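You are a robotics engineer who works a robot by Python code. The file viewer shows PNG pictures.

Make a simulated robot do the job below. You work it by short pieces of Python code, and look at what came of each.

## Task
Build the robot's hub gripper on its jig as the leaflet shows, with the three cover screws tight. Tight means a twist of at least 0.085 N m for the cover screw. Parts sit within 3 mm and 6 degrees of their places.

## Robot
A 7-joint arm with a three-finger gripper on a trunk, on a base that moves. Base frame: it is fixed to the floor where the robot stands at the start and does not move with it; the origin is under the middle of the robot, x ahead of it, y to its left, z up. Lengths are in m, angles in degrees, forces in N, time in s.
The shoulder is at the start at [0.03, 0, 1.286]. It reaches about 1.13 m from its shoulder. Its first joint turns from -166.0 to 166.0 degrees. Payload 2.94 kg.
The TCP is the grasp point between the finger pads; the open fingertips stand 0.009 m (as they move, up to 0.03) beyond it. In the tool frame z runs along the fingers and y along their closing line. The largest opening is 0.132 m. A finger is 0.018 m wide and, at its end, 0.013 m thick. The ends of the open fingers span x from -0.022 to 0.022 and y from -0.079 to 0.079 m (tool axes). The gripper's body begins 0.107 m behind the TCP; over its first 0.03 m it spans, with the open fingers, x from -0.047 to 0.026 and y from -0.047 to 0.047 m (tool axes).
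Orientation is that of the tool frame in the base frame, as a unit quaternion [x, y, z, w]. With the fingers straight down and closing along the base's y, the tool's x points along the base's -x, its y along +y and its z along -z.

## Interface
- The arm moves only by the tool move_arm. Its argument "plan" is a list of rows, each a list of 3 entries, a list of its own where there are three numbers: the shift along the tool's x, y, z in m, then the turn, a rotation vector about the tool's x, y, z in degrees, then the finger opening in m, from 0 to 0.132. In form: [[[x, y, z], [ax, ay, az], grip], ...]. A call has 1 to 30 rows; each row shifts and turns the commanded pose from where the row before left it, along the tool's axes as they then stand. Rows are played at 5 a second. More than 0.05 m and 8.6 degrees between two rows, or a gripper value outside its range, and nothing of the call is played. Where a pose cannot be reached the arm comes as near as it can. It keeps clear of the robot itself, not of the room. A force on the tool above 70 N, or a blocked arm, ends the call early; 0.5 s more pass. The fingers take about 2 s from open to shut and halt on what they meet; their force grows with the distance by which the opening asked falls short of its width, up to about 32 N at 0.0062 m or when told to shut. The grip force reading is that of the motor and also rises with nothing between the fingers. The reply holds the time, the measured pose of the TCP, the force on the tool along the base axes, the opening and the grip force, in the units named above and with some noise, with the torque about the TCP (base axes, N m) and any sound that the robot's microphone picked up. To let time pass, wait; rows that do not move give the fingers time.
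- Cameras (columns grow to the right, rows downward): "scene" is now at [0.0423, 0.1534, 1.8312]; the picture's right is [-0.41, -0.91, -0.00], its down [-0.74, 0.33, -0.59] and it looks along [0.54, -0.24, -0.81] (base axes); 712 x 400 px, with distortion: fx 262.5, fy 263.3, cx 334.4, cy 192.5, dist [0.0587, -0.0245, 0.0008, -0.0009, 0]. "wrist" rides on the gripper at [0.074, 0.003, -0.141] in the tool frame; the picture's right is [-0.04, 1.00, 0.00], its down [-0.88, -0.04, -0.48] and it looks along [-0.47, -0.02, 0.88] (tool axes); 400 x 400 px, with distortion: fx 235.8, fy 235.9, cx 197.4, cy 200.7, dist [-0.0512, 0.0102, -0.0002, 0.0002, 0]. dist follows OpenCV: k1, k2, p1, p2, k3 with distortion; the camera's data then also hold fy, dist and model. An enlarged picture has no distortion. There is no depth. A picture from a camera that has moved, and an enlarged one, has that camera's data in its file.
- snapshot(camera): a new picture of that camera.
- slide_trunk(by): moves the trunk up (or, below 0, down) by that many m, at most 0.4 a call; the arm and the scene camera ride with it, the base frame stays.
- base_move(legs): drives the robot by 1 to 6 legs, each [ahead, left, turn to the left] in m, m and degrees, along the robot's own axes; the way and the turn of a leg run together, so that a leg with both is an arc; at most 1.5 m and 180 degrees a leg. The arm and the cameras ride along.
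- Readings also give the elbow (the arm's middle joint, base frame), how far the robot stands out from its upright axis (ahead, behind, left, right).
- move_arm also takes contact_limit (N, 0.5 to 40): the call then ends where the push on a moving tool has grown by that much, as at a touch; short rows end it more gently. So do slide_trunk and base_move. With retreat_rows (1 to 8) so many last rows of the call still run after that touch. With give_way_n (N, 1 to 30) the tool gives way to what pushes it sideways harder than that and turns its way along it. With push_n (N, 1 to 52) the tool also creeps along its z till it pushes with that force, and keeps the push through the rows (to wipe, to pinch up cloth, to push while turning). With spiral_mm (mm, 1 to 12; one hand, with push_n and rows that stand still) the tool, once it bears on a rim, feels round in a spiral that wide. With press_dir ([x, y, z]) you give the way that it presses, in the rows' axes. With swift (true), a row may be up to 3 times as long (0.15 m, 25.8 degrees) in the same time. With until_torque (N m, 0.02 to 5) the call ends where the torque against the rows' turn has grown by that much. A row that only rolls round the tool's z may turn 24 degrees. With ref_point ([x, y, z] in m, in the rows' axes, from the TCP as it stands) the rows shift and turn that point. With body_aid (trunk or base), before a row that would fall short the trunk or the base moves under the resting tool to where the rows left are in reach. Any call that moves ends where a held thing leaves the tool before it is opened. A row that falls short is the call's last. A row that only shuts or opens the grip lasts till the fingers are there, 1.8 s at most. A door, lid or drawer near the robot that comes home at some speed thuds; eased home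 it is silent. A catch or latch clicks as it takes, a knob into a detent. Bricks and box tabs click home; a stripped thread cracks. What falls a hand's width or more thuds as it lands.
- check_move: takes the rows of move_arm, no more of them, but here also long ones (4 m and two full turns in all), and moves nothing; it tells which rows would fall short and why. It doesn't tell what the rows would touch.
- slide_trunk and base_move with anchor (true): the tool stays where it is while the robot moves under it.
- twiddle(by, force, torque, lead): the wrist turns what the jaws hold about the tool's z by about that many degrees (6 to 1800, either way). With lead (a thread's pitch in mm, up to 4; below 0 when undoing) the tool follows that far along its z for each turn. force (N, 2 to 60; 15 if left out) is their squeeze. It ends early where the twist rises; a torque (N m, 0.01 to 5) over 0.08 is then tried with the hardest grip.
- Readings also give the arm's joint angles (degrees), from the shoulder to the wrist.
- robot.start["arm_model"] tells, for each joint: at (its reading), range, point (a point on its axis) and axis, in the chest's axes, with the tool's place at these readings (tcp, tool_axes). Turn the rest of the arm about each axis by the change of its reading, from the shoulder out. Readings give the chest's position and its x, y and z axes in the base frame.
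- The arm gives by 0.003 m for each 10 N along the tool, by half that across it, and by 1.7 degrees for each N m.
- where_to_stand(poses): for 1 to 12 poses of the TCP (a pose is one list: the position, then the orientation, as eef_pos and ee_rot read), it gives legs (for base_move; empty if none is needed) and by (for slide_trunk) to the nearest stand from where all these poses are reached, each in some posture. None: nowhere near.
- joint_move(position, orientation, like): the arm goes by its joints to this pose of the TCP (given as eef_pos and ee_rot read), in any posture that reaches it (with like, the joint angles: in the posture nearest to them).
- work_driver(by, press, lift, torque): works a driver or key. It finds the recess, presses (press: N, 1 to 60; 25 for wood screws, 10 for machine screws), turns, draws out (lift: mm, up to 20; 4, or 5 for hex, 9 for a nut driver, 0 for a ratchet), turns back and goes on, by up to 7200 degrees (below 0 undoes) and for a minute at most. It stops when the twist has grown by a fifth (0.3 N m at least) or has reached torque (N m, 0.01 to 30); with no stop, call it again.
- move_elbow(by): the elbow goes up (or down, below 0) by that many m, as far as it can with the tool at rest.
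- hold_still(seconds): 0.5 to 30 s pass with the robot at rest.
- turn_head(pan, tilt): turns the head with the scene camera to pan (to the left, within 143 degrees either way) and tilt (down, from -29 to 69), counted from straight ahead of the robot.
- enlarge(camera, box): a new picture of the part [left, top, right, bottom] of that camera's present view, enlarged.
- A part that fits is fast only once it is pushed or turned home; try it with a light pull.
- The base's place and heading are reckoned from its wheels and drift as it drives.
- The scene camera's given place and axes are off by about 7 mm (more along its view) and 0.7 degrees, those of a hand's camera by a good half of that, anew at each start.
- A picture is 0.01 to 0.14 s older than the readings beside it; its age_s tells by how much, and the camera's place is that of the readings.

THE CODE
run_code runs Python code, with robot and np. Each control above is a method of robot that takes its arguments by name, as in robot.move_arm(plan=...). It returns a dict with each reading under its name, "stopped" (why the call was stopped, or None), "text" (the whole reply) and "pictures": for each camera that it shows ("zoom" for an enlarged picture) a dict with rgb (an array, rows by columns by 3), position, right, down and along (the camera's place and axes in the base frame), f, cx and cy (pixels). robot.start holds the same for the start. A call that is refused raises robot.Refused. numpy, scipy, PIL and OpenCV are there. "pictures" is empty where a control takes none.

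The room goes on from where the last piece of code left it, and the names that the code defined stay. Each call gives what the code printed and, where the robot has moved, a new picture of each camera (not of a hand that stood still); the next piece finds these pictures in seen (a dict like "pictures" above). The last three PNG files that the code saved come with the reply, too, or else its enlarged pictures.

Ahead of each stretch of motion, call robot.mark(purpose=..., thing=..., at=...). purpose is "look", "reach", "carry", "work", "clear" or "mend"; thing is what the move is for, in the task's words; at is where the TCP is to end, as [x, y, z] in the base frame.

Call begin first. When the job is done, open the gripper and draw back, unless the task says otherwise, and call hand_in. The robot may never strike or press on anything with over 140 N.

Request:
begin()

```text
The code runs in /workdir/runs/start0.
time_s: 0.0
eef_pos: [0.0249, -0.4985, 1.1076]
ee_rot: [0.0, 1.0, 0.001, 0.0]
force: [0.8, 0.4, -0.5]
moment: [-0.02, 0.03, 0.04]
width: 0.1319
gripper_force: 0.1
joint angles: [90.6, 3.8, 35.0, 99.2, 0.0, 41.9, -90.6]
elbow: [0.0271, -0.1911, 1.6579]
trunk travel left (down, up): [-0.35, 0.19]
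robot x, y, heading: [0.0008, -0.0006, 0.1]
stands out: [0.27, 0.27, 0.27, 0.586]
chest position: [-0.0006, -0.0035, 1.2853]
chest axes: [[1.0, 0.0, -0.0005], [0.0, 1.0, 0.0026], [0.0005, -0.0026, 1.0]]
head pan, tilt: [-24.1, 53.8]
at 0 s; pictures: scene, wrist
```

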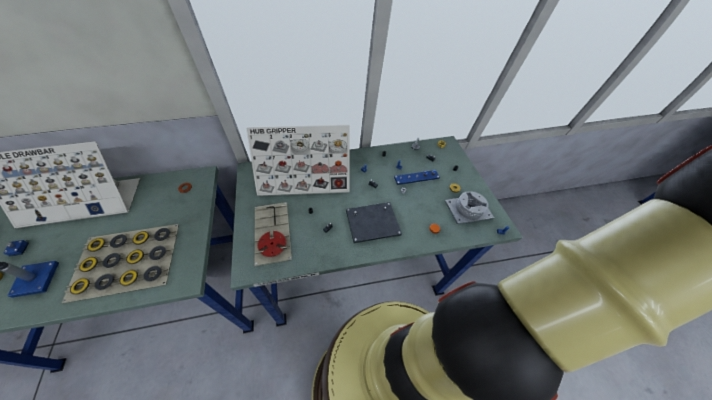

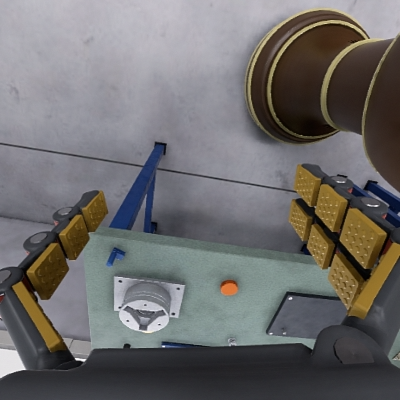

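```python
import numpy as np
from PIL import Image
print(robot.start.keys())
print({k:v for k,v in robot.start.items() if k not in('pictures',)})
def save(r,name,k='zoom'):
    p=r['pictures'][k]; Image.fromarray(p['rgb']).save(name); print(name,p['rgb'].shape,{a:b for a,b in p.items() if a!='rgb'}); return p
z1=save(robot.enlarge(camera='scene',box=[240,118,360,200]),'a.png')
z2=save(robot.enlarge(camera='scene',box=[340,130,530,255]),'b.png')
z3=save(robot.enlarge(camera='scene',box=[230,185,410,290]),'c.png')
```

```text
dict_keys(['stopped', 'text', 'time_s', 'eef_pos', 'ee_rot', 'force', 'moment', 'width', 'gripper_force', 'joint angles', 'elbow', 'trunk travel left (down, up)', 'robot x, y, heading', 'stands out', 'chest position', 'chest axes', 'head pan, tilt', 'pictures', 'arm_model'])
{'stopped': None, 'text': 'time_s: 0.0\neef_pos: [0.0249, -0.4985, 1.1076]\nee_rot: [0.0, 1.0, 0.001, 0.0]\nforce: [0.8, 0.4, -0.5]\nmoment: [-0.02, 0.03, 0.04]\nwidth: 0.1319\ngripper_force: 0.1\njoint angles: [90.6, 3.8, 35.0, 99.2, 0.0, 41.9, -90.6]\nelbow: [0.0271, -0.1911, 1.6579]\ntrunk travel left (down, up): [-0.35, 0.19]\nrobot x, y, heading: [0.0008, -0.0006, 0.1]\nstands out: [0.27, 0.27, 0.27, 0.586]\nchest position: [-0.0006, -0.0035, 1.2853]\nchest axes: [[1.0, 0.0, -0.0005], [0.0, 1.0, 0.0026], [0.0005, -0.0026, 1.0]]\nhead pan, tilt: [-24.1, 53.8]', 'time_s': 0.0, 'eef_pos': [0.0249, -0.4985, 1.1076], 'ee_rot': [0.0, 1.0, 0.001, 0.0], 'force': [0.8, 0.4, -0.5], 'moment': [-0.02, 0.03, 0.04], 'width': 0.1319, 'gripper_force': 0.1, 'joint angles': [90.6, 3.8, 35.0, 99.2, 0.0, 41.9, -90.6], 'elbow': [0.0271, -0.1911, 1.6579], 'trunk travel left (down, up)': [-0.35, 0.19], 'robot x, y, heading': [0.0008, -0.0006, 0.1], 'stands out': [0.27, 0.27, 0.27, 0.586], 'chest position':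 [-0.0006, -0.0035, 1.2853], 'chest axes': [[1.0, 0.0, -0.0005], [0.0, 1.0, 0.0026], [0.0005, -0.0026, 1.0]], 'head pan, tilt': [-24.1, 53.8], 'arm_model': {'at': [90.61, 3.79, 35.04, 99.18, -0.01, 41.89, -90.61], 'range': [[-164.0, 164.0], [-84.0, 118.0], [-26.0, 95.0], [2.0, 147.0], [-164.0, 164.0], [-115.0, 115.0], [-172.0, 172.0]], 'point': [[0.0295, 0.0029, -0.1769], [0.0294, 0.0033, 0.0011], [0.0291, -0.0109, 0.2242], [0.0272, -0.1831, 0.3728], [0.026, -0.3025, 0.3027], [0.0241, -0.4908, 0.0945], [0.0241, -0.4911, 0.0245]], 'axis': [[0.0005, -0.0026, -1.0], [0.9999, -0.0106, 0.0005], [0.9999, -0.0106, 0.0005], [0.9999, -0.0106, 0.0005], [-0.0067, -0.6708, -0.7416], [0.9999, -0.0105, 0.0004], [0.0004, -0.0042, -1.0]], 'slides': [False, False, False, False, False, False, False], 'tcp': [0.0242, -0.492, -0.1735], 'tool_axes': [[-1.0, -0.0001, -0.0004], [-0.0001, 1.0, -0.0042], [0.0004, -0.0042, -1.0]]}}
a.png (398, 712, 3) {'position': array([0.0423, 0.1534, 1.8312]), 'right': array([-0.4083, -0.9128, -0.0022]), 'down': array([-0.7365,  0.3308, -0.5901]), 'along': array([ 0.5393, -0.2393, -0.8074]), 'f': 1281.8, 'cx': 522.3, 'cy': 361.2, 'age_s': 0.013}
b.png (398, 712, 3) {'position': array([0.0423, 0.1534, 1.8312]), 'right': array([-0.4083, -0.9128, -0.0022]), 'down': array([-0.7365,  0.3308, -0.5901]), 'along': array([ 0.5393, -0.2393, -0.8074]), 'f': 839.9, 'cx': 40.8, 'cy': 198.9, 'age_s': 0.013}
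c.png (398, 712, 3) {'position': array([0.0423, 0.1534, 1.8312]), 'right': array([-0.4083, -0.9128, -0.0022]), 'down': array([-0.7365,  0.3308, -0.5901]), 'along': array([ 0.5393, -0.2393, -0.8074]), 'f': 1005.7, 'cx': 409.8, 'cy': 28.4, 'age_s': 0.013}
at 0 s; pictures: a.png, b.png, c.png
```

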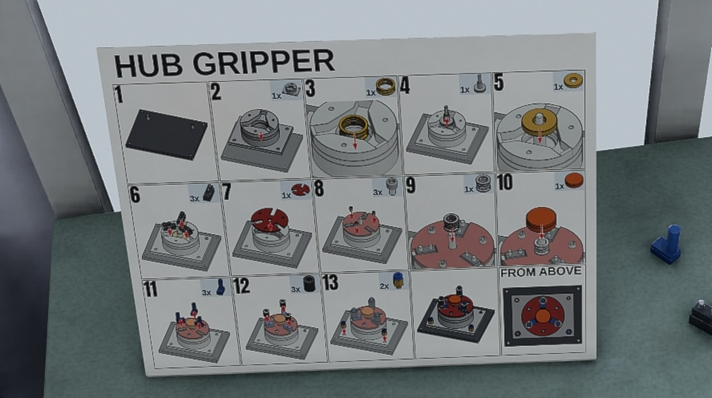

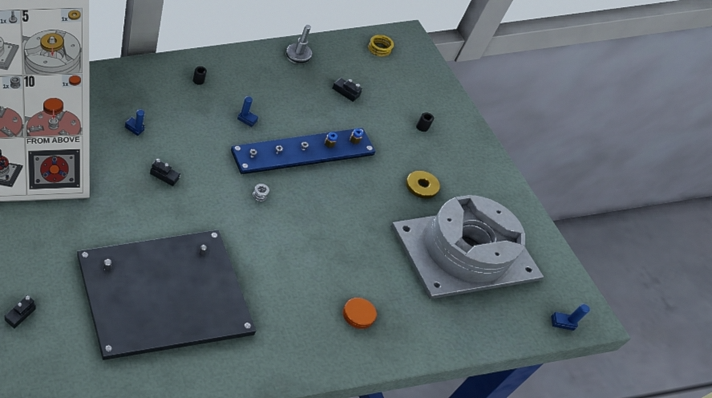

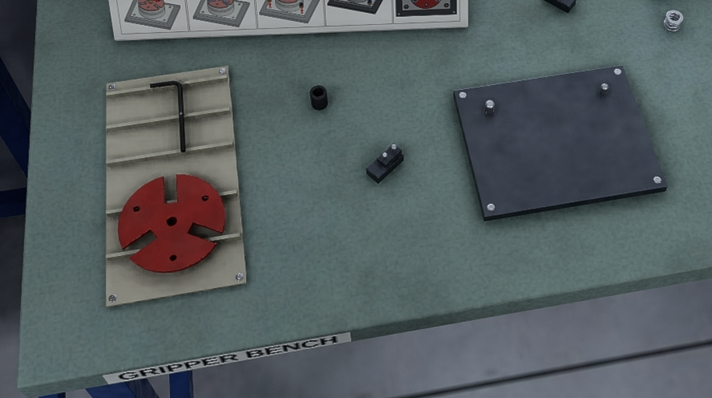

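```python
z1=save(robot.enlarge(camera='scene',box=[246,130,306,165]),'a.png')
z2=save(robot.enlarge(camera='scene',box=[296,130,356,165]),'b.png')
z3=save(robot.enlarge(camera='scene',box=[246,155,316,197]),'c.png')
```

```text
a.png (398, 712, 3) {'position': array([0.0423, 0.1534, 1.8312]), 'right': array([-0.4083, -0.9128, -0.0022]), 'down': array([-0.7365,  0.3308, -0.5901]), 'along': array([ 0.5393, -0.2393, -0.8074]), 'f': 2994.1, 'cx': 1017.7, 'cy': 708.3, 'age_s': 0.013}
b.png (398, 712, 3) {'position': array([0.0423, 0.1534, 1.8312]), 'right': array([-0.4083, -0.9128, -0.0022]), 'down': array([-0.7365,  0.3308, -0.5901]), 'along': array([ 0.5393, -0.2393, -0.8074]), 'f': 3009.4, 'cx': 452.0, 'cy': 711.9, 'age_s': 0.013}
c.png (398, 712, 3) {'position': array([0.0423, 0.1534, 1.8312]), 'right': array([-0.4083, -0.9128, -0.0022]), 'down': array([-0.7365,  0.3308, -0.5901]), 'along': array([ 0.5393, -0.2393, -0.8074]), 'f': 2493.0, 'cx': 859.8, 'cy': 354.6, 'age_s': 0.013}
at 0 s; pictures: a.png, b.png, c.png
```

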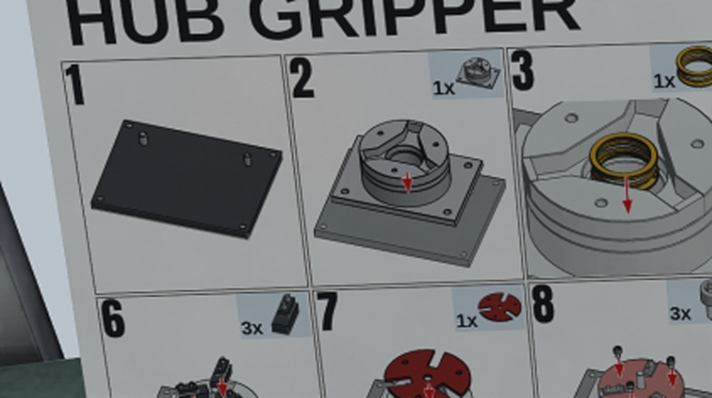

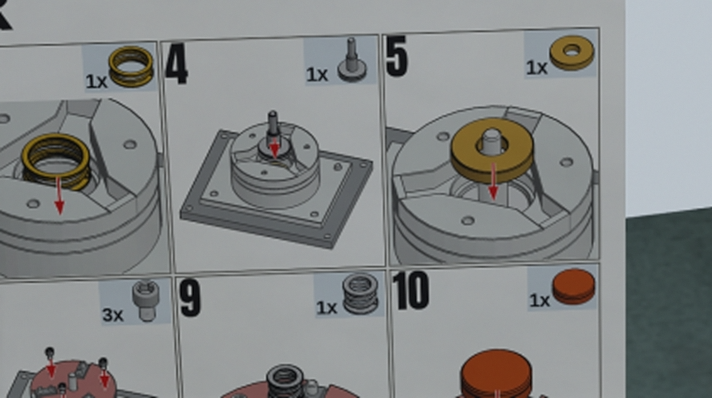

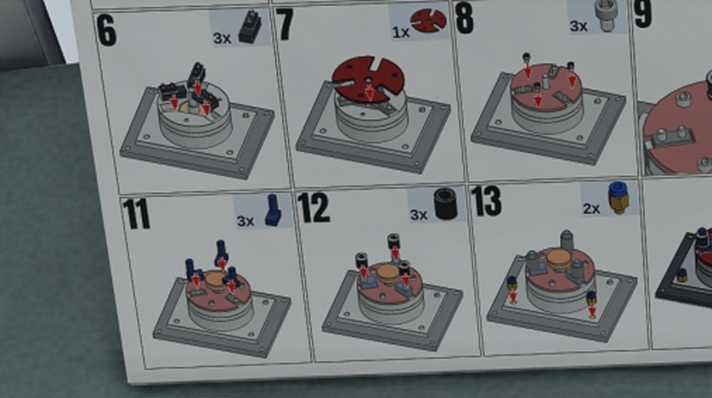

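```python
z1=save(robot.enlarge(camera='scene',box=[296,155,366,197]),'a.png')
z2=save(robot.enlarge(camera='scene',box=[440,180,520,240]),'b.png')
z3=save(robot.enlarge(camera='scene',box=[352,135,470,200]),'c.png')
```

```text
a.png (398, 712, 3) {'position': array([0.0423, 0.1534, 1.8312]), 'right': array([-0.4083, -0.9128, -0.0022]), 'down': array([-0.7365,  0.3308, -0.5901]), 'along': array([ 0.5393, -0.2393, -0.8074]), 'f': 2493.0, 'cx': 387.9, 'cy': 354.6, 'age_s': 0.013}
b.png (398, 712, 3) {'position': array([0.0423, 0.1534, 1.8312]), 'right': array([-0.4083, -0.9128, -0.0022]), 'down': array([-0.7365,  0.3308, -0.5901]), 'along': array([ 0.5393, -0.2393, -0.8074]), 'f': 1761.5, 'cx': -605.3, 'cy': 83.3, 'age_s': 0.013}
c.png (398, 712, 3) {'position': array([0.0423, 0.1534, 1.8312]), 'right': array([-0.4083, -0.9128, -0.0022]), 'down': array([-0.7365,  0.3308, -0.5901]), 'along': array([ 0.5393, -0.2393, -0.8074]), 'f': 1605.7, 'cx': -107.5, 'cy': 351.0, 'age_s': 0.013}
at 0 s; pictures: a.png, b.png, c.png
```

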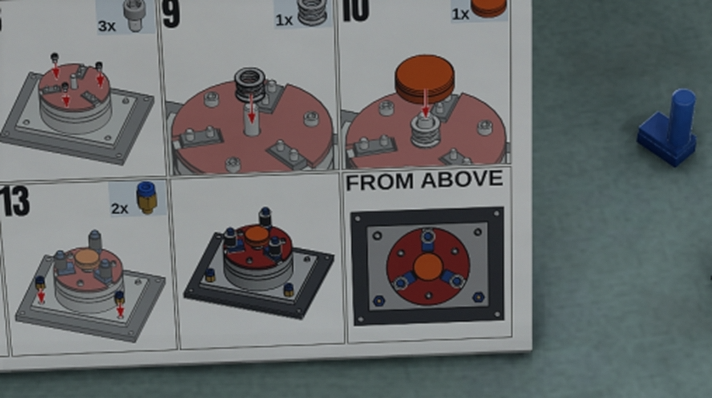

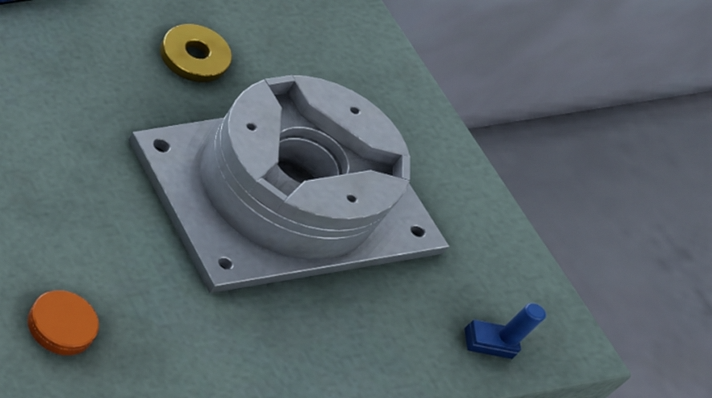

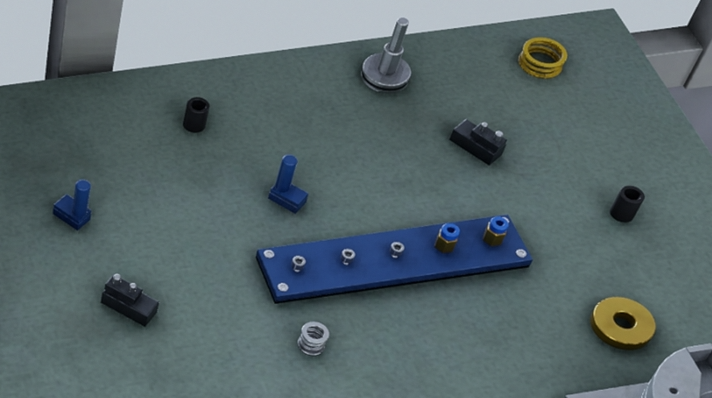

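```python
w1=save(robot.enlarge(camera='wrist',box=[80,230,250,400]),'a.png')
w2=save(robot.enlarge(camera='wrist',box=[240,150,400,350]),'b.png')
s1=save(robot.enlarge(camera='scene',box=[420,180,530,250]),'c.png')
print({k:{a:b for a,b in v.items() if a!='rgb'} for k,v in robot.start['pictures'].items()})
```

```text
a.png (400, 400, 3) {'position': array([-0.0481, -0.4952,  1.2494]), 'right': array([4.190e-02, 9.992e-01, 8.000e-04]), 'down': array([ 0.8791, -0.0373,  0.4751]), 'along': array([ 0.4747, -0.0192, -0.8799]), 'f': 527.1, 'cx': 276.1, 'cy': -65.6, 'age_s': 0.022}
b.png (400, 400, 3) {'position': array([-0.0481, -0.4952,  1.2494]), 'right': array([4.190e-02, 9.992e-01, 8.000e-04]), 'down': array([ 0.8791, -0.0373,  0.4751]), 'along': array([ 0.4747, -0.0192, -0.8799]), 'f': 450.6, 'cx': -14.6, 'cy': 100.2, 'age_s': 0.022}
c.png (398, 712, 3) {'position': array([0.0423, 0.1534, 1.8312]), 'right': array([-0.4083, -0.9128, -0.0022]), 'down': array([-0.7365,  0.3308, -0.5901]), 'along': array([ 0.5393, -0.2393, -0.8074]), 'f': 1506.7, 'cx': -437.2, 'cy': 71.2, 'age_s': 0.013}
{'scene': {'position': array([0.0423, 0.1534, 1.8312]), 'right': array([-0.4083, -0.9128, -0.0022]), 'down': array([-0.7365,  0.3308, -0.5901]), 'along': array([ 0.5393, -0.2393, -0.8074]), 'f': 262.5, 'cx': 334.4, 'cy': 192.5, 'fy': 263.3, 'dist': array([ 0.0587, -0.0245,  0.0008, -0.0009,  0.    ]), 'model': 'radial', 'age_s': 0.013}, 'wrist': {'position': array([-0.0481, -0.4952,  1.2494]), 'right': array([4.190e-02, 9.992e-01, 8.000e-04]), 'down': array([ 0.8791, -0.0373,  0.4751]), 'along': array([ 0.4747, -0.0192, -0.8799]), 'f': 235.8, 'cx': 197.4, 'cy': 200.7, 'fy': 235.9, 'dist': array([-0.0512,  0.0102, -0.0002,  0.0002,  0.    ]), 'model': 'radial', 'age_s': 0.022}}
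at 0 s; pictures: a.png, b.png, c.png
```

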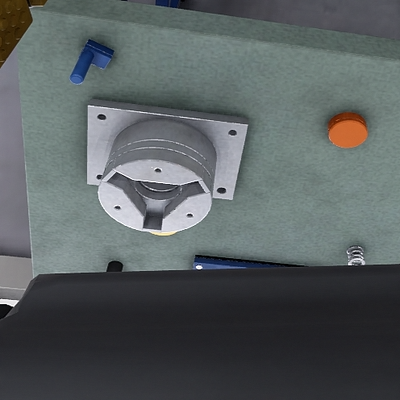

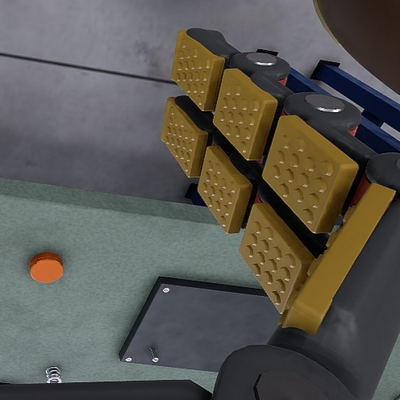

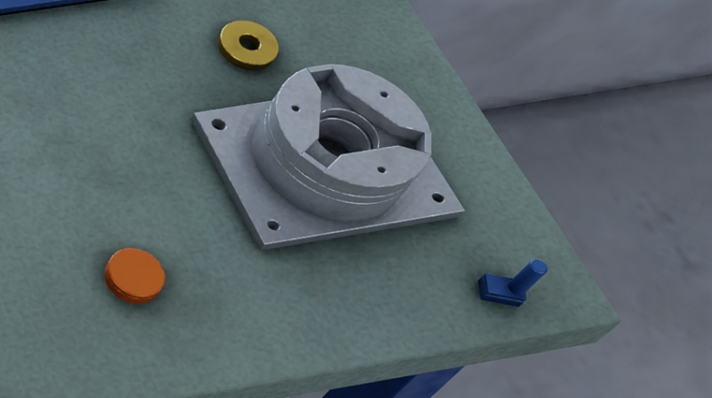

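```python
import cv2
from scipy.spatial.transform import Rotation as Rot
np.set_printoptions(precision=4,suppress=True,linewidth=150)
def camR(p): 
    R=np.array([p['right'],p['down'],p['along']]).T
    u,s,vt=np.linalg.svd(R); return u@vt
def Kof(p): return np.array([[p['f'],0,p['cx']],[0,p.get('fy',p['f']),p['cy']],[0,0,1.]])
def ray(p,uv):
    uv=np.array(uv,float).reshape(-1,1,2)
    n=cv2.undistortPoints(uv,Kof(p),np.array(p.get('dist',np.zeros(5)),float)).reshape(-1,2)
    d=np.c_[n,np.ones(len(n))]@camR(p).T
    d/=np.linalg.norm(d,axis=1)[:,None]
    return d[0] if len(d)==1 else d
def onz(p,uv,z):
    d=np.atleast_2d(ray(p,uv)); o=np.array(p['position']); X=o+d*((z-o[2])/d[:,2])[:,None]
    return X[0] if len(X)==1 else X
def proj(p,X):
    X=np.atleast_2d(np.array(X,float)); Y=(X-np.array(p['position']))@camR(p)
    uv,_=cv2.projectPoints(Y,np.zeros(3),np.zeros(3),Kof(p),np.array(p.get('dist',np.zeros(5)),float))
    uv=uv.reshape(-1,2); return uv[0] if len(uv)==1 else uv
def tri(*obs):
    A=np.zeros((3,3));b=np.zeros(3)
    for p,uv in obs:
        d=ray(p,uv);M=np.eye(3)-np.outer(d,d);A+=M;b+=M@p['position']
    X=np.linalg.solve(A,b)
    res=[np.linalg.norm(np.cross(X-p['position'],ray(p,uv))) for p,uv in obs]
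    return X,np.array(res)
def ortho(p,x0,x1,y0,y1,z,res):
    # picture: up = +x, left = +y
    H=int(round((x1-x0)/res));W=int(round((y1-y0)/res))
    xs=x1-(np.arange(H)+.5)*res; ys=y1-(np.arange(W)+.5)*res
    X=np.stack(np.broadcast_arrays(xs[:,None],ys[None,:],np.full((H,W),z)),-1).reshape(-1,3)
    Y=(X-np.array(p['position']))@camR(p); x=Y[:,0]/Y[:,2];y=Y[:,1]/Y[:,2]
    k=np.array(p.get('dist',np.zeros(5)));r2=x*x+y*y;rad=1+k[0]*r2+k[1]*r2*r2
    xd=x*rad+2*k[2]*x*y+k[3]*(r2+2*x*x);yd=y*rad+k[2]*(r2+2*y*y)+2*k[3]*x*y
    u=(p['f']*xd+p['cx']).reshape(H,W).astype(np.float32);v=(p.get('fy',p['f'])*yd+p['cy']).reshape(H,W).astype(np.float32)
    return cv2.remap(p['rgb'],u,v,cv2.INTER_CUBIC)
for nm,a,b in [('hole nearR',(101,117),(438,198)),('hole nearL',(232,132),(273,225)),('hole farL',(221,190),(218,124)),('cap',(347,133),(136,272)),('top hole near',(157,170),(381,170)),('top hole L',(190,215),(295,108)),('top hole R',(117,208),(384,94)),('finger tip',(76,78),(539,267)),('flange corner',(248,119),(265,245)),('flange corner',(88,105),(464,210))]:
    print(nm,*tri((w1,a),(s1,b)))
S0=robot.start['pictures']['scene']
```

```text
hole nearR [ 0.3059 -0.6579  0.9081] [0.0108 0.0108]
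hole nearL [ 0.3428 -0.5452  0.8948] [0.0119 0.0119]
hole farL [ 0.4283 -0.5642  0.8948] [0.0104 0.0104]
cap [ 0.3559 -0.4361  0.8874] [0.0127 0.0127]
top hole near [ 0.3289 -0.6041  0.9466] [0.0103 0.0103]
top hole L [ 0.3957 -0.5855  0.9439] [0.0092 0.0092]
top hole R [ 0.3762 -0.6472  0.9494] [0.0086 0.0086]
finger tip [ 0.227  -0.6509  0.9427] [0.0109 0.0109]
flange corner [ 0.3329 -0.5308  0.89  ] [0.0106 0.0106]
flange corner [ 0.29   -0.666   0.9093] [0.0104 0.0104]
at 0 s; pictures: none, as the robot has not moved
```

```python
def grid(img,x0,x1,y0,y1,res,step=0.1,col=(255,255,0),lab=True):
    img=img.copy()
    for x in np.arange(np.ceil(x0/step)*step,x1,step):
        r=int(round((x1-x)/res-.5)); cv2.line(img,(0,r),(8,r),col,1); 
        if lab: cv2.putText(img,'%.3g'%x,(9,r+4),0,0.4,col,1)
        for y in np.arange(np.ceil(y0/step)*step,y1,step):
            c=int(round((y1-y)/res-.5)); cv2.circle(img,(c,r),1,col,-1)
    for y in np.arange(np.ceil(y0/step)*step,y1,step):
        c=int(round((y1-y)/res-.5)); cv2.line(img,(c,0),(c,8),col,1)
        if lab: cv2.putText(img,'%.3g'%round(y,4),(c-14,20),0,0.4,col,1)
    return img
big=robot.enlarge(camera='scene',box=[225,120,535,295])['pictures']['zoom']
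im=ortho(big,0.1,1.1,-0.85,0.45,0.88,0.00125)
Image.fromarray(grid(im,0.1,1.1,-0.85,0.45,0.00125)).save('a.png')
```

```text
at 0 s; pictures: a.png
```

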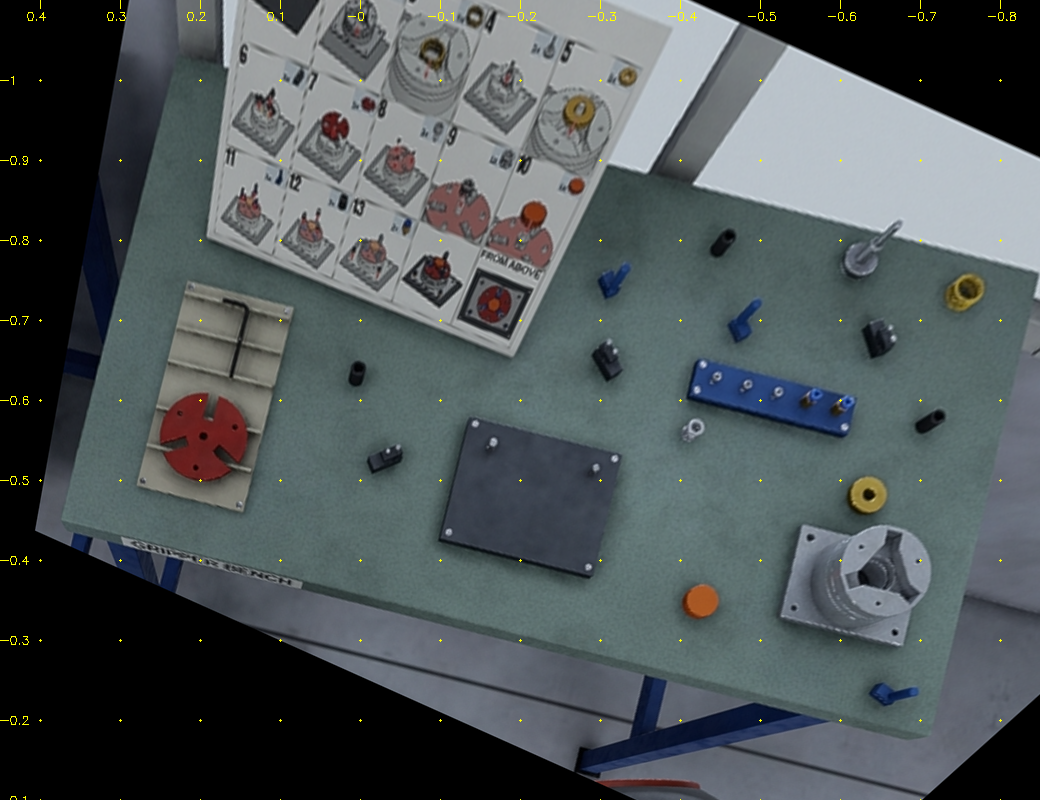

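```python
rs=[robot.snapshot(camera='wrist') for i in range(4)]
for r in rs: print(r.keys() if r is rs[0] else '', r.get('eef_pos'), r.get('ee_rot'), r['pictures']['wrist']['position'], r['pictures']['wrist']['along'])
print(rs[0]['text'])
def Rdown(yaw):  # yaw 0: tool x = -X
    return Rot.from_euler('z',yaw,degrees=True)*Rot.from_quat([0,1,0,0])
def pose(p,yaw): return list(map(float,p))+list(map(float,Rdown(yaw).as_quat()))
P=[pose([0.73,-0.755,0.91],-30),pose([0.77,-0.625,0.92],-20),pose([0.555,0.195,0.92],30),pose([0.68,0.15,0.92],30),pose([0.48,-0.21,0.95],-13),pose([0.235,-0.655,0.92],-50),pose([0.37,-0.61,0.94],-13)]
r=robot.where_to_stand(poses=P); print(r['text'])
r=robot.where_to_stand(poses=P[:3]+P[4:]); print(r['text'])
w3=save(robot.enlarge(camera='wrist',box=[200,0,400,230]),'a.png')
s3=save(robot.enlarge(camera='scene',box=[200,240,500,400]),'b.png')
```

```text
dict_keys(['stopped', 'text', 'taken', 'pictures']) None None [-0.0481 -0.4952  1.2494] [ 0.4747 -0.0192 -0.8799]
 None None [-0.0481 -0.4952  1.2494] [ 0.4747 -0.0192 -0.8799]
 None None [-0.0481 -0.4952  1.2494] [ 0.4747 -0.0192 -0.8799]
 None None [-0.0481 -0.4952  1.2494] [ 0.4747 -0.0192 -0.8799]
taken
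legs: [[0.225, -0.3, 0.0]]
by: 0.1
legs: [[0.225, -0.3, 0.0]]
by: 0.1
a.png (400, 400, 3) {'position': array([-0.0481, -0.4952,  1.2494]), 'right': array([0.0419, 0.9992, 0.0008]), 'down': array([ 0.8791, -0.0373,  0.4751]), 'along': array([ 0.4747, -0.0192, -0.8799]), 'f': 388.6, 'cx': 42.4, 'cy': 349.9, 'age_s': 0.022}
b.png (398, 712, 3) {'position': array([0.0423, 0.1534, 1.8312]), 'right': array([-0.4083, -0.9128, -0.0022]), 'down': array([-0.7365,  0.3308, -0.5901]), 'along': array([ 0.5393, -0.2393, -0.8074]), 'f': 634.1, 'cx': 319.3, 'cy': -100.5, 'age_s': 0.013}
at 0 s; pictures: scene, wrist, a.png, b.png
```

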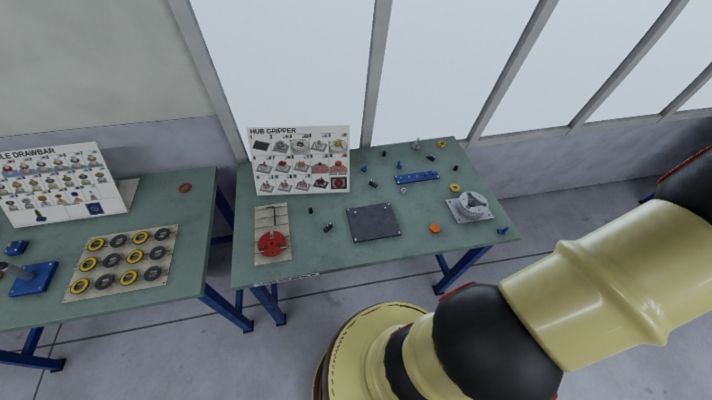

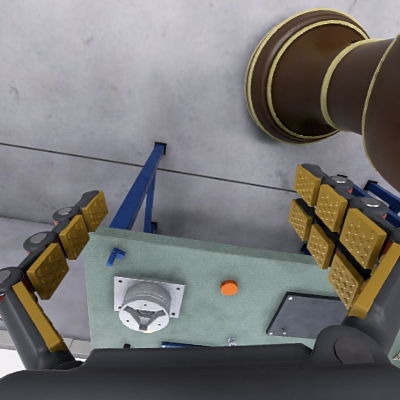

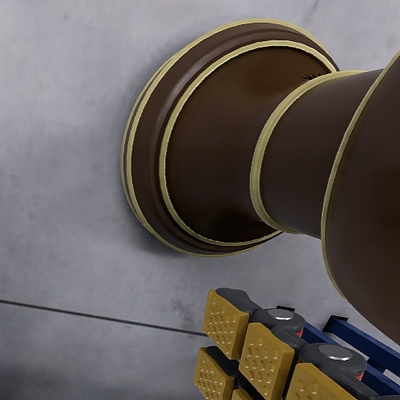

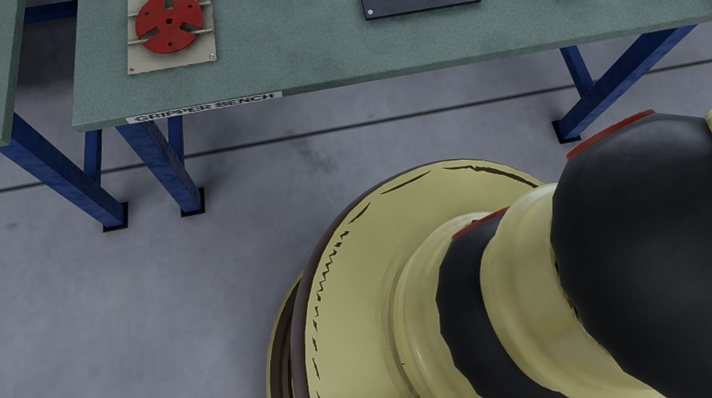

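```python
pts=[(306,380),(305,320),(318,265),(350,218),(400,180),(470,160),(520,172)]
for z in [1.0,1.05,1.1,1.15]:
    X=onz(s3,pts,z); print(z,np.hypot(X[:,0],X[:,1]), np.hypot(X[:,0]-0.03,X[:,1]))
pts2=[(292,380),(292,320),(312,255),(345,210)]
for z in [0.85,0.9,0.95,1.0,1.05]:
    X=onz(s3,pts2,z); print('brown',z,np.hypot(X[:,0],X[:,1]))
# silhouette in the wrist picture: closest approach of rays to the upright axis
for uv in [(398,55),(360,110),(330,180),(322,230),(330,275),(360,315),(398,343),(270,230),(250,190),(280,105),(340,70)]:
    d=ray(w3,uv);o=w3['position'];t=-(o[:2]@d[:2])/(d[:2]@d[:2]);X=o+t*d;print(uv,X,np.hypot(*X[:2]))
e=onz(big,proj(big,[[0.44,0.37,0.88],[0.18,-0.71,0.88]]),0.88);print(e)
for uv in [(200,283),(185,213)]: pass
print('legs',onz(s3,[(193,208),(568,135),(115,222)],0.0))
```

```text
1.0 [0.1772 0.1753 0.1737 0.1681 0.1682 0.1828 0.1885] [0.1737 0.1631 0.1534 0.1409 0.1383 0.1585 0.1717]
1.05 [0.1761 0.1741 0.1716 0.1641 0.1604 0.1691 0.1716] [0.1725 0.1622 0.1519 0.1376 0.1304 0.1439 0.1538]
1.1 [0.175  0.1729 0.1695 0.1604 0.1532 0.156  0.1551] [0.1713 0.1614 0.1506 0.1347 0.1233 0.1298 0.1362]
1.15 [0.1739 0.1717 0.1676 0.1571 0.1467 0.1436 0.1392] [0.1701 0.1606 0.1495 0.1323 0.117  0.1164 0.1189]
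brown 0.85 [0.1974 0.1958 0.1939 0.1943]
brown 0.9 [0.1955 0.1937 0.1905 0.1886]
brown 0.95 [0.1935 0.1916 0.1872 0.1833]
brown 1.0 [0.1915 0.1895 0.1841 0.1782]
brown 1.05 [0.1896 0.1874 0.1811 0.1735]
(398, 55) [-0.1272 -0.0212  0.613 ] 0.12894723530857322
(360, 110) [-0.0684 -0.0028  0.5456] 0.06841159675675827
(330, 180) [ 0.0326 -0.0054  0.5265] 0.03306246900577374
(322, 230) [ 0.1034 -0.034   0.584 ] 0.10885864842943364
(330, 275) [ 0.149  -0.0689  0.6804] 0.1641460992898556
(360, 315) [ 0.1691 -0.0908  0.7838] 0.19192237652695335
(398, 343) [ 0.1734 -0.0963  0.8541] 0.19838232452591878
(270, 230) [ 0.1275 -0.0504  0.459 ] 0.13713242774300452
(250, 190) [ 0.0736 -0.0188  0.2829] 0.07597074984140588
(280, 105) [-0.0906 -0.0079  0.3156] 0.09097091843092435
(340, 70) [-0.1257 -0.0206  0.4992] 0.12740009229261134
[[ 0.44  0.37  0.88]
 [ 0.18 -0.71  0.88]]
legs [[ 0.4814  0.3266  0.    ]
 [ 0.2307 -0.6923  0.    ]
 [ 0.5326  0.5225  0.    ]]
at 0 s; pictures: none, as the robot has not moved
```

```python
robot.mark(purpose='reach',thing='housing',at=[0.035,-0.82,1.108])
r=robot.base_move(legs=[[0.01,-0.32,0]]); print(r['text'])
last=r
```

```text
time_s: 2.7
eef_pos: [0.0321, -0.8271, 1.1095]
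ee_rot: [0.003, 1.0, 0.0, 0.0]
force: [0.2, -0.7, 0.4]
moment: [0.0, 0.03, 0.0]
width: 0.1319
gripper_force: 0.1
joint angles: [90.6, 3.5, 35.1, 99.4, -0.1, 41.9, -90.5]
elbow: [0.0387, -0.5184, 1.6576]
trunk travel left (down, up): [-0.35, 0.19]
robot x, y, heading: [0.0107, -0.3292, -0.3]
stands out: [0.27, 0.27, 0.27, 0.584]
chest position: [0.0099, -0.334, 1.2846]
chest axes: [[1.0, -0.0047, -0.0002], [0.0047, 1.0, 0.0018], [0.0002, -0.0018, 1.0]]
head pan, tilt: [-24.1, 53.8]
at 3 s; pictures: scene, wrist
```

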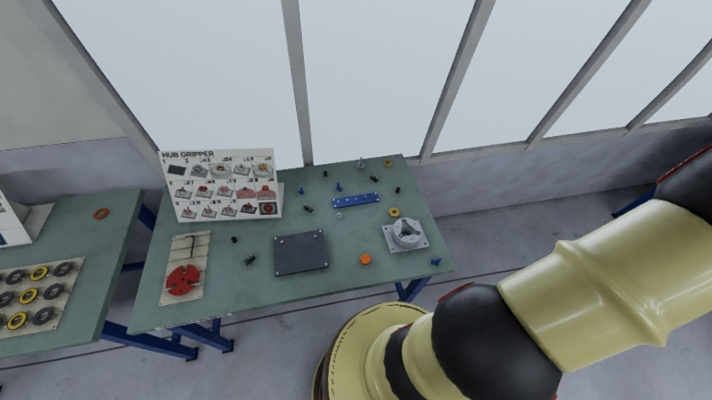

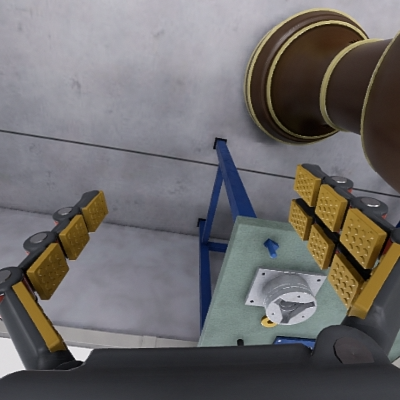

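```python
import time, pickle
BASEK={k:{a:b for a,b in v.items() if a in('f','fy','cx','cy','dist')} for k,v in robot.start['pictures'].items()}
def mosaic(camera,box,scale=6.0):
    W,H=(712,400) if camera=='scene' else (400,400)
    tw,th=W/scale,H/scale
    l,t,rr,b=box
    nx=max(1,int(np.ceil((rr-l-tw)/(tw*0.88)))+1); ny=max(1,int(np.ceil((b-t-th)/(th*0.88)))+1)
    xs=np.linspace(l,rr-tw,nx) if nx>1 else [np.clip((l+rr-tw)/2,0,W-tw)]
    ys=np.linspace(t,b-th,ny) if ny>1 else [np.clip((t+b-th)/2,0,H-th)]
    tiles=[]
    for y in ys:
        for x in xs:
            bx=[max(0,int(round(x))),max(0,int(round(y)))]; bx+=[min(W,bx[0]+int(round(tw))),min(H,bx[1]+int(round(th)))]
            tiles.append(robot.enlarge(camera=camera,box=bx)['pictures']['zoom'])
    F=BASEK[camera]['f']*scale
    lo=np.min([[-p['cx']/p['f'],-p['cy']/p['f']] for p in tiles],0); hi=np.max([[(p['rgb'].shape[1]-1-p['cx'])/p['f'],(p['rgb'].shape[0]-1-p['cy'])/p['f']] for p in tiles],0)
    cx,cy=np.round(-lo*F); w,h=np.ceil((hi-lo)*F).astype(int)
    acc=np.zeros((h,w,3),np.float32);wt=np.zeros((h,w),np.float32)
    for p in tiles:
        s=F/p['f'];M=np.array([[s,0,cx-s*p['cx']],[0,s,cy-s*p['cy']]])
        hh,ww=p['rgb'].shape[:2]
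        m=np.minimum(np.minimum(np.arange(hh),np.arange(hh)[::-1])[:,None],np.minimum(np.arange(ww),np.arange(ww)[::-1])[None,:]).astype(np.float32).clip(0,25)**2+1e-3
        a=cv2.warpAffine(p['rgb'].astype(np.float32),M,(w,h),flags=cv2.INTER_CUBIC,borderMode=cv2.BORDER_REPLICATE); mm=cv2.warpAffine(m,M,(w,h))
        acc+=a*mm[...,None];wt+=mm
    out={k:tiles[0][k] for k in('position','right','down','along')}
    out.update(rgb=(acc/np.maximum(wt,1e-9)[...,None]).clip(0,255).astype(np.uint8),f=F,cx=cx,cy=cy,cam=camera)
    return out
def show(img,name='a.png',s=1):
    if isinstance(img,dict): img=img['rgb']
    if s!=1: img=cv2.resize(img,None,fx=s,fy=s,interpolation=cv2.INTER_CUBIC if s>1 else cv2.INTER_AREA)
    Image.fromarray(img).save(name)
t0=time.time()
SC1=mosaic('scene',[130,140,460,330]); print(SC1['rgb'].shape,time.time()-t0, {a:b for a,b in SC1.items() if a!='rgb'})
show(SC1['rgb'][:, :1000],'a.png');show(SC1['rgb'][:1000, 800:],'b.png')
```

```text
(1126, 1957, 3) 12.658818006515503 {'position': array([ 0.052 , -0.1773,  1.8311]), 'right': array([-0.4126, -0.9109, -0.0016]), 'down': array([-0.7348,  0.3338, -0.5905]), 'along': array([ 0.5384, -0.2425, -0.8071]), 'f': 1575.0, 'cx': np.float64(1207.0), 'cy': np.float64(313.0), 'cam': 'scene'}
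at 3 s; pictures: a.png, b.png
```

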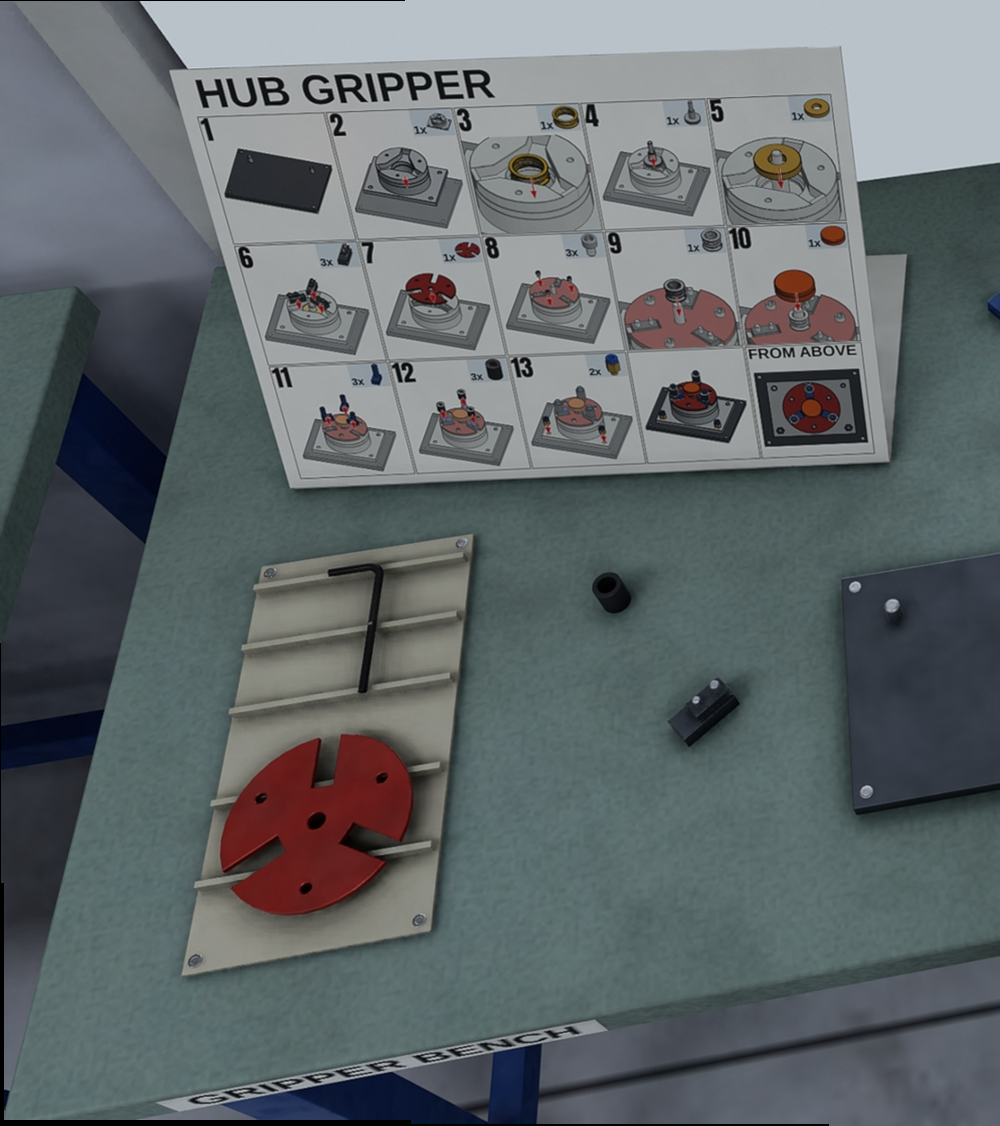

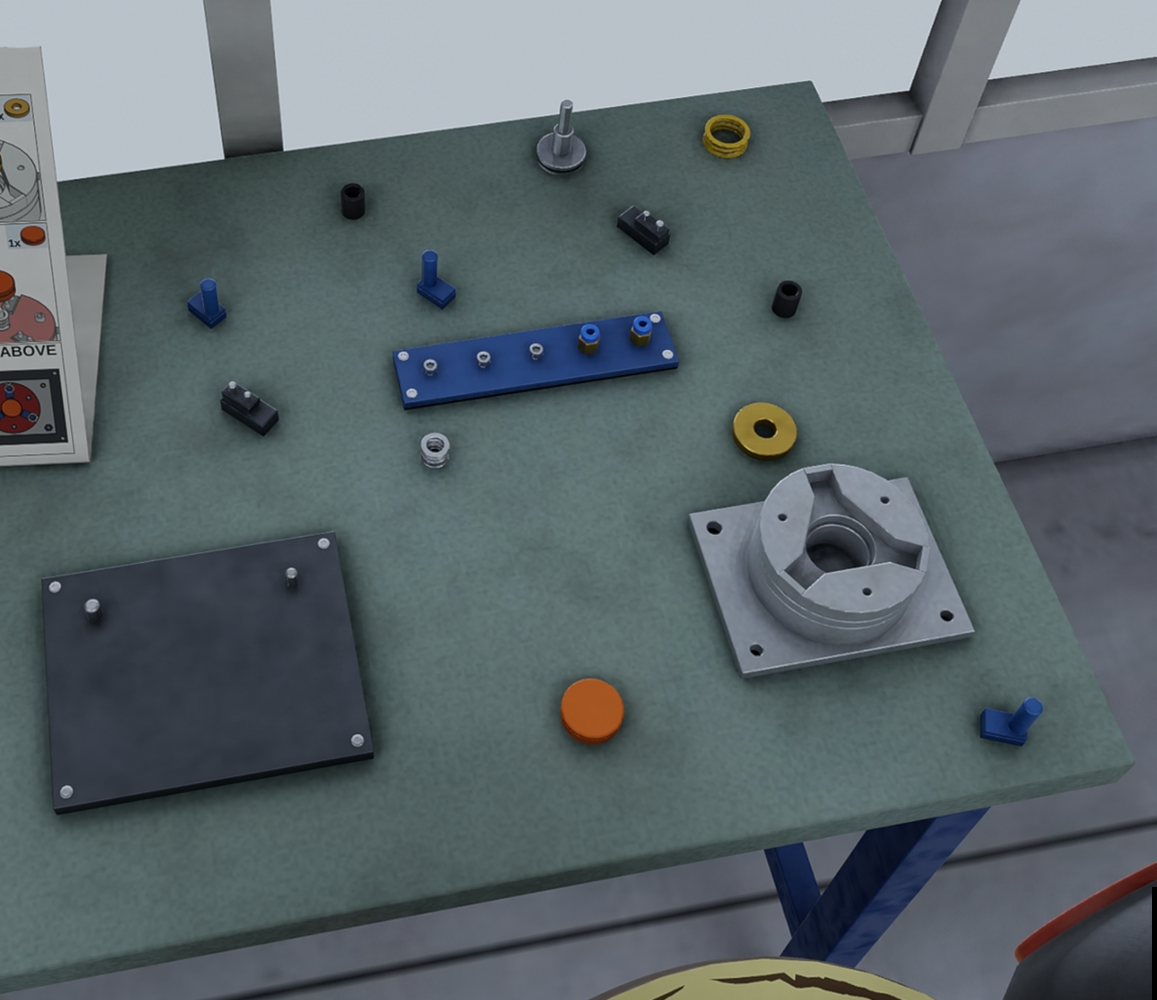

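```python
src=np.float32([[170,70],[841,47],[890,462],[291,487]]);dst=np.float32([[0,0],[2100,0],[2100,1480],[0,1480]])
LF=cv2.warpPerspective(SC1['rgb'],cv2.getPerspectiveTransform(src,dst),(2100,1480),flags=cv2.INTER_LANCZOS4)
LF=np.clip(LF.astype(float)*1.4,0,255).astype(np.uint8)
show(LF[150:1050,0:1260],'a.png');show(LF[580:1480,850:2100],'b.png');show(LF[580:1480,0:1260],'c.png')
```

```text
at 3 s; pictures: a.png, b.png, c.png
```

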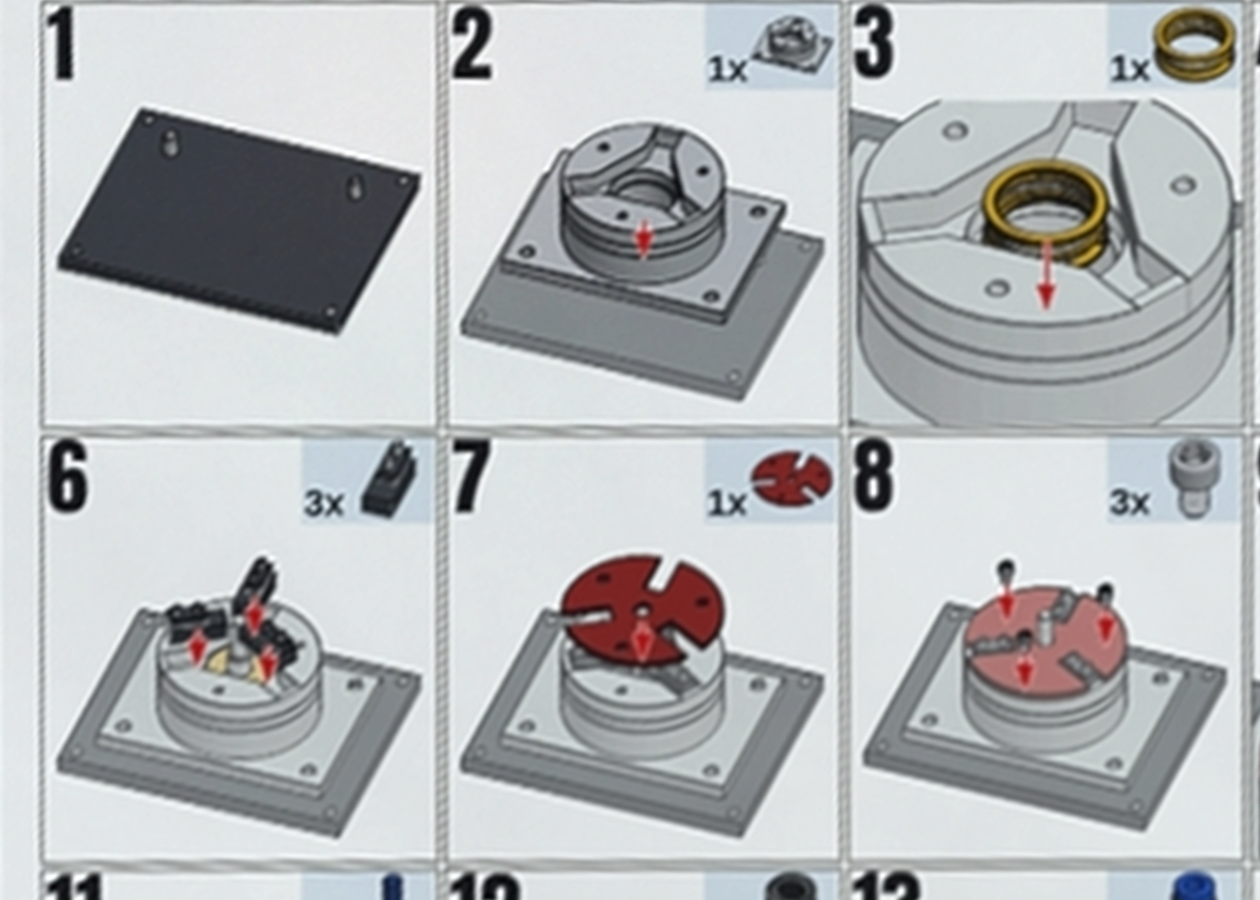

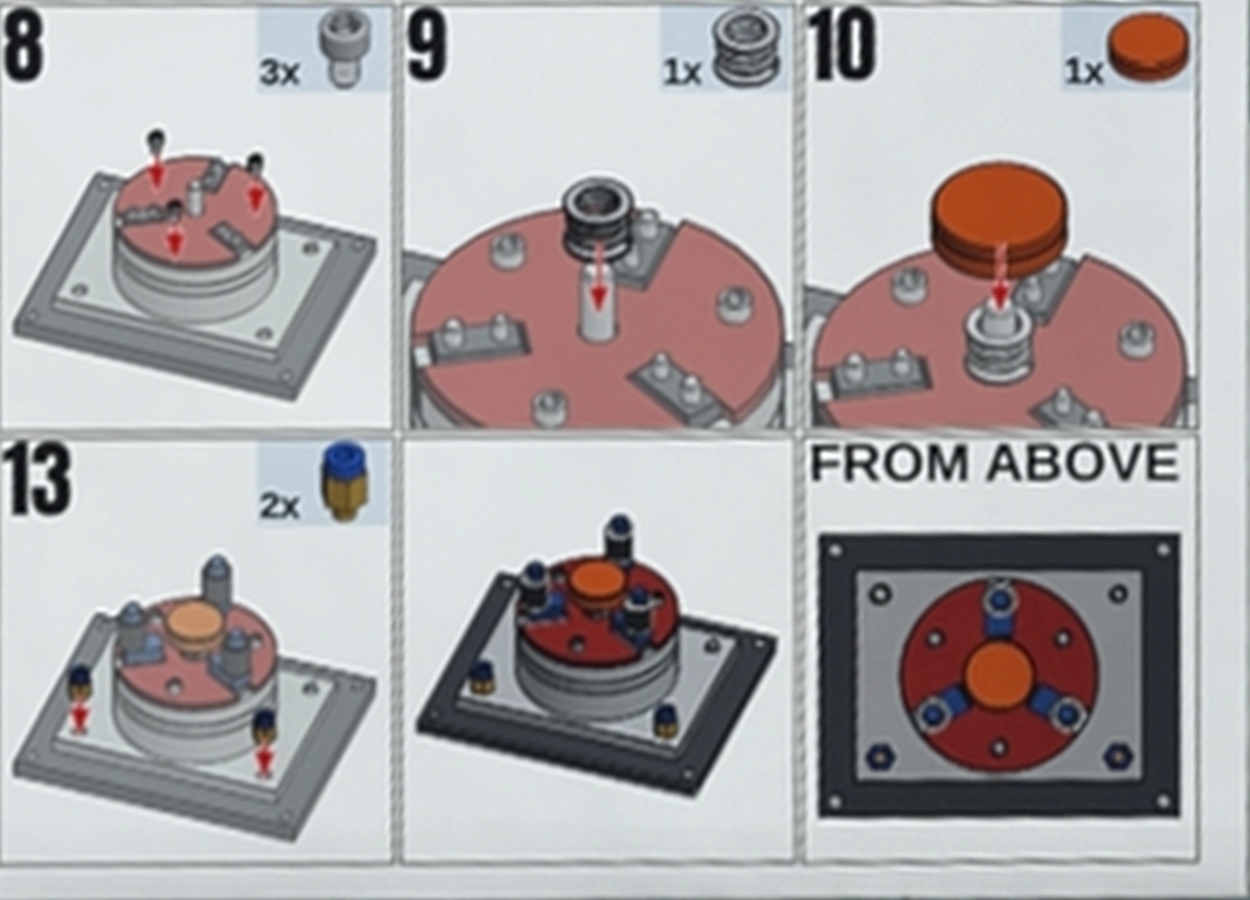

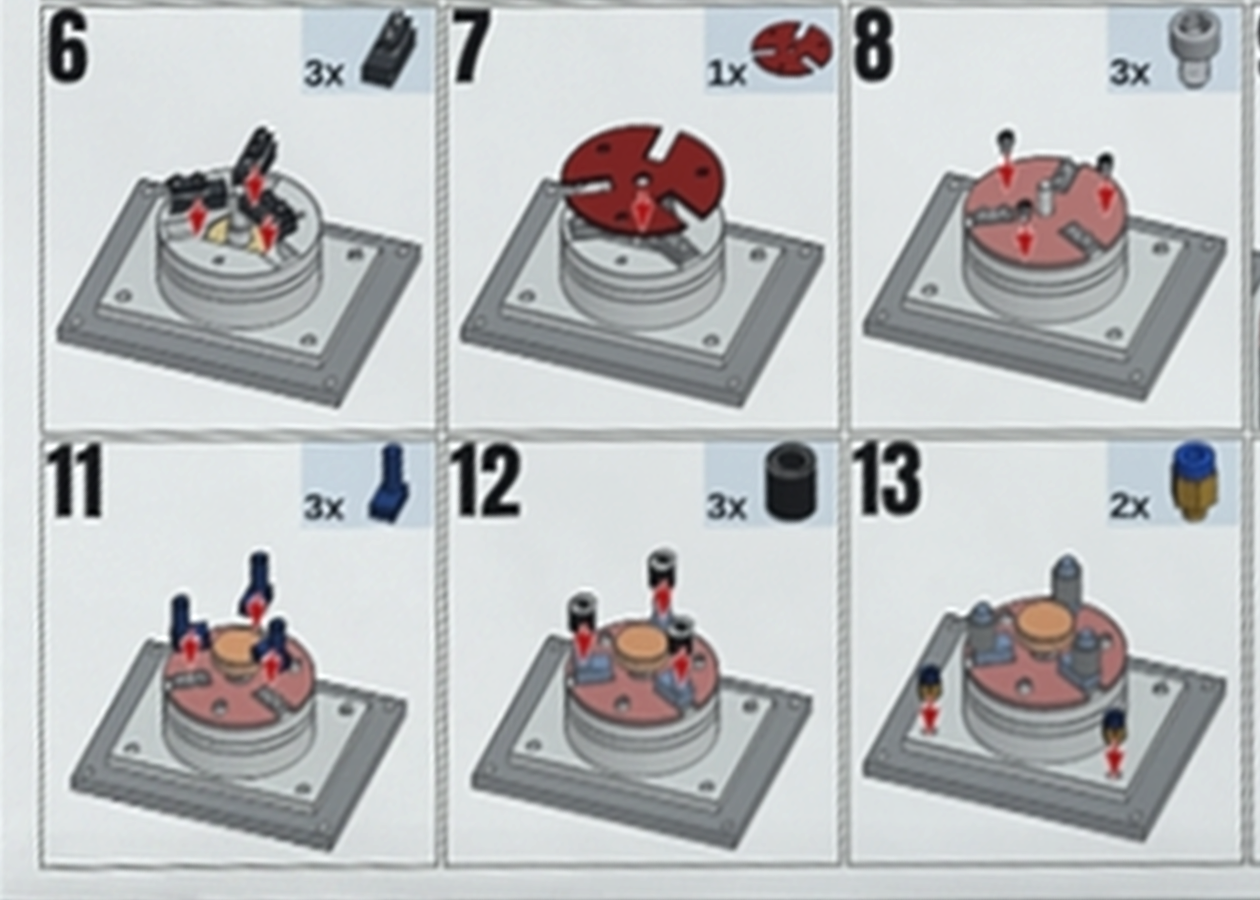

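```python
t0=time.time()
W1=mosaic('wrist',[0,150,400,360]); print(W1['rgb'].shape,time.time()-t0,{a:b for a,b in W1.items() if a!='rgb'})
show(W1['rgb'][:,:900],'a.png');show(W1['rgb'][:,1300:],'b.png')
```

```text
(1332, 2525, 3) 17.246131658554077 {'position': array([-0.0419, -0.8246,  1.2497]), 'right': array([ 0.0485,  0.9989, -0.0006]), 'down': array([ 0.8789, -0.0423,  0.4752]), 'along': array([ 0.4747, -0.0235, -0.8799]), 'f': 1414.8000000000002, 'cx': np.float64(1246.0), 'cy': np.float64(323.0), 'cam': 'wrist'}
at 3 s; pictures: a.png, b.png
```

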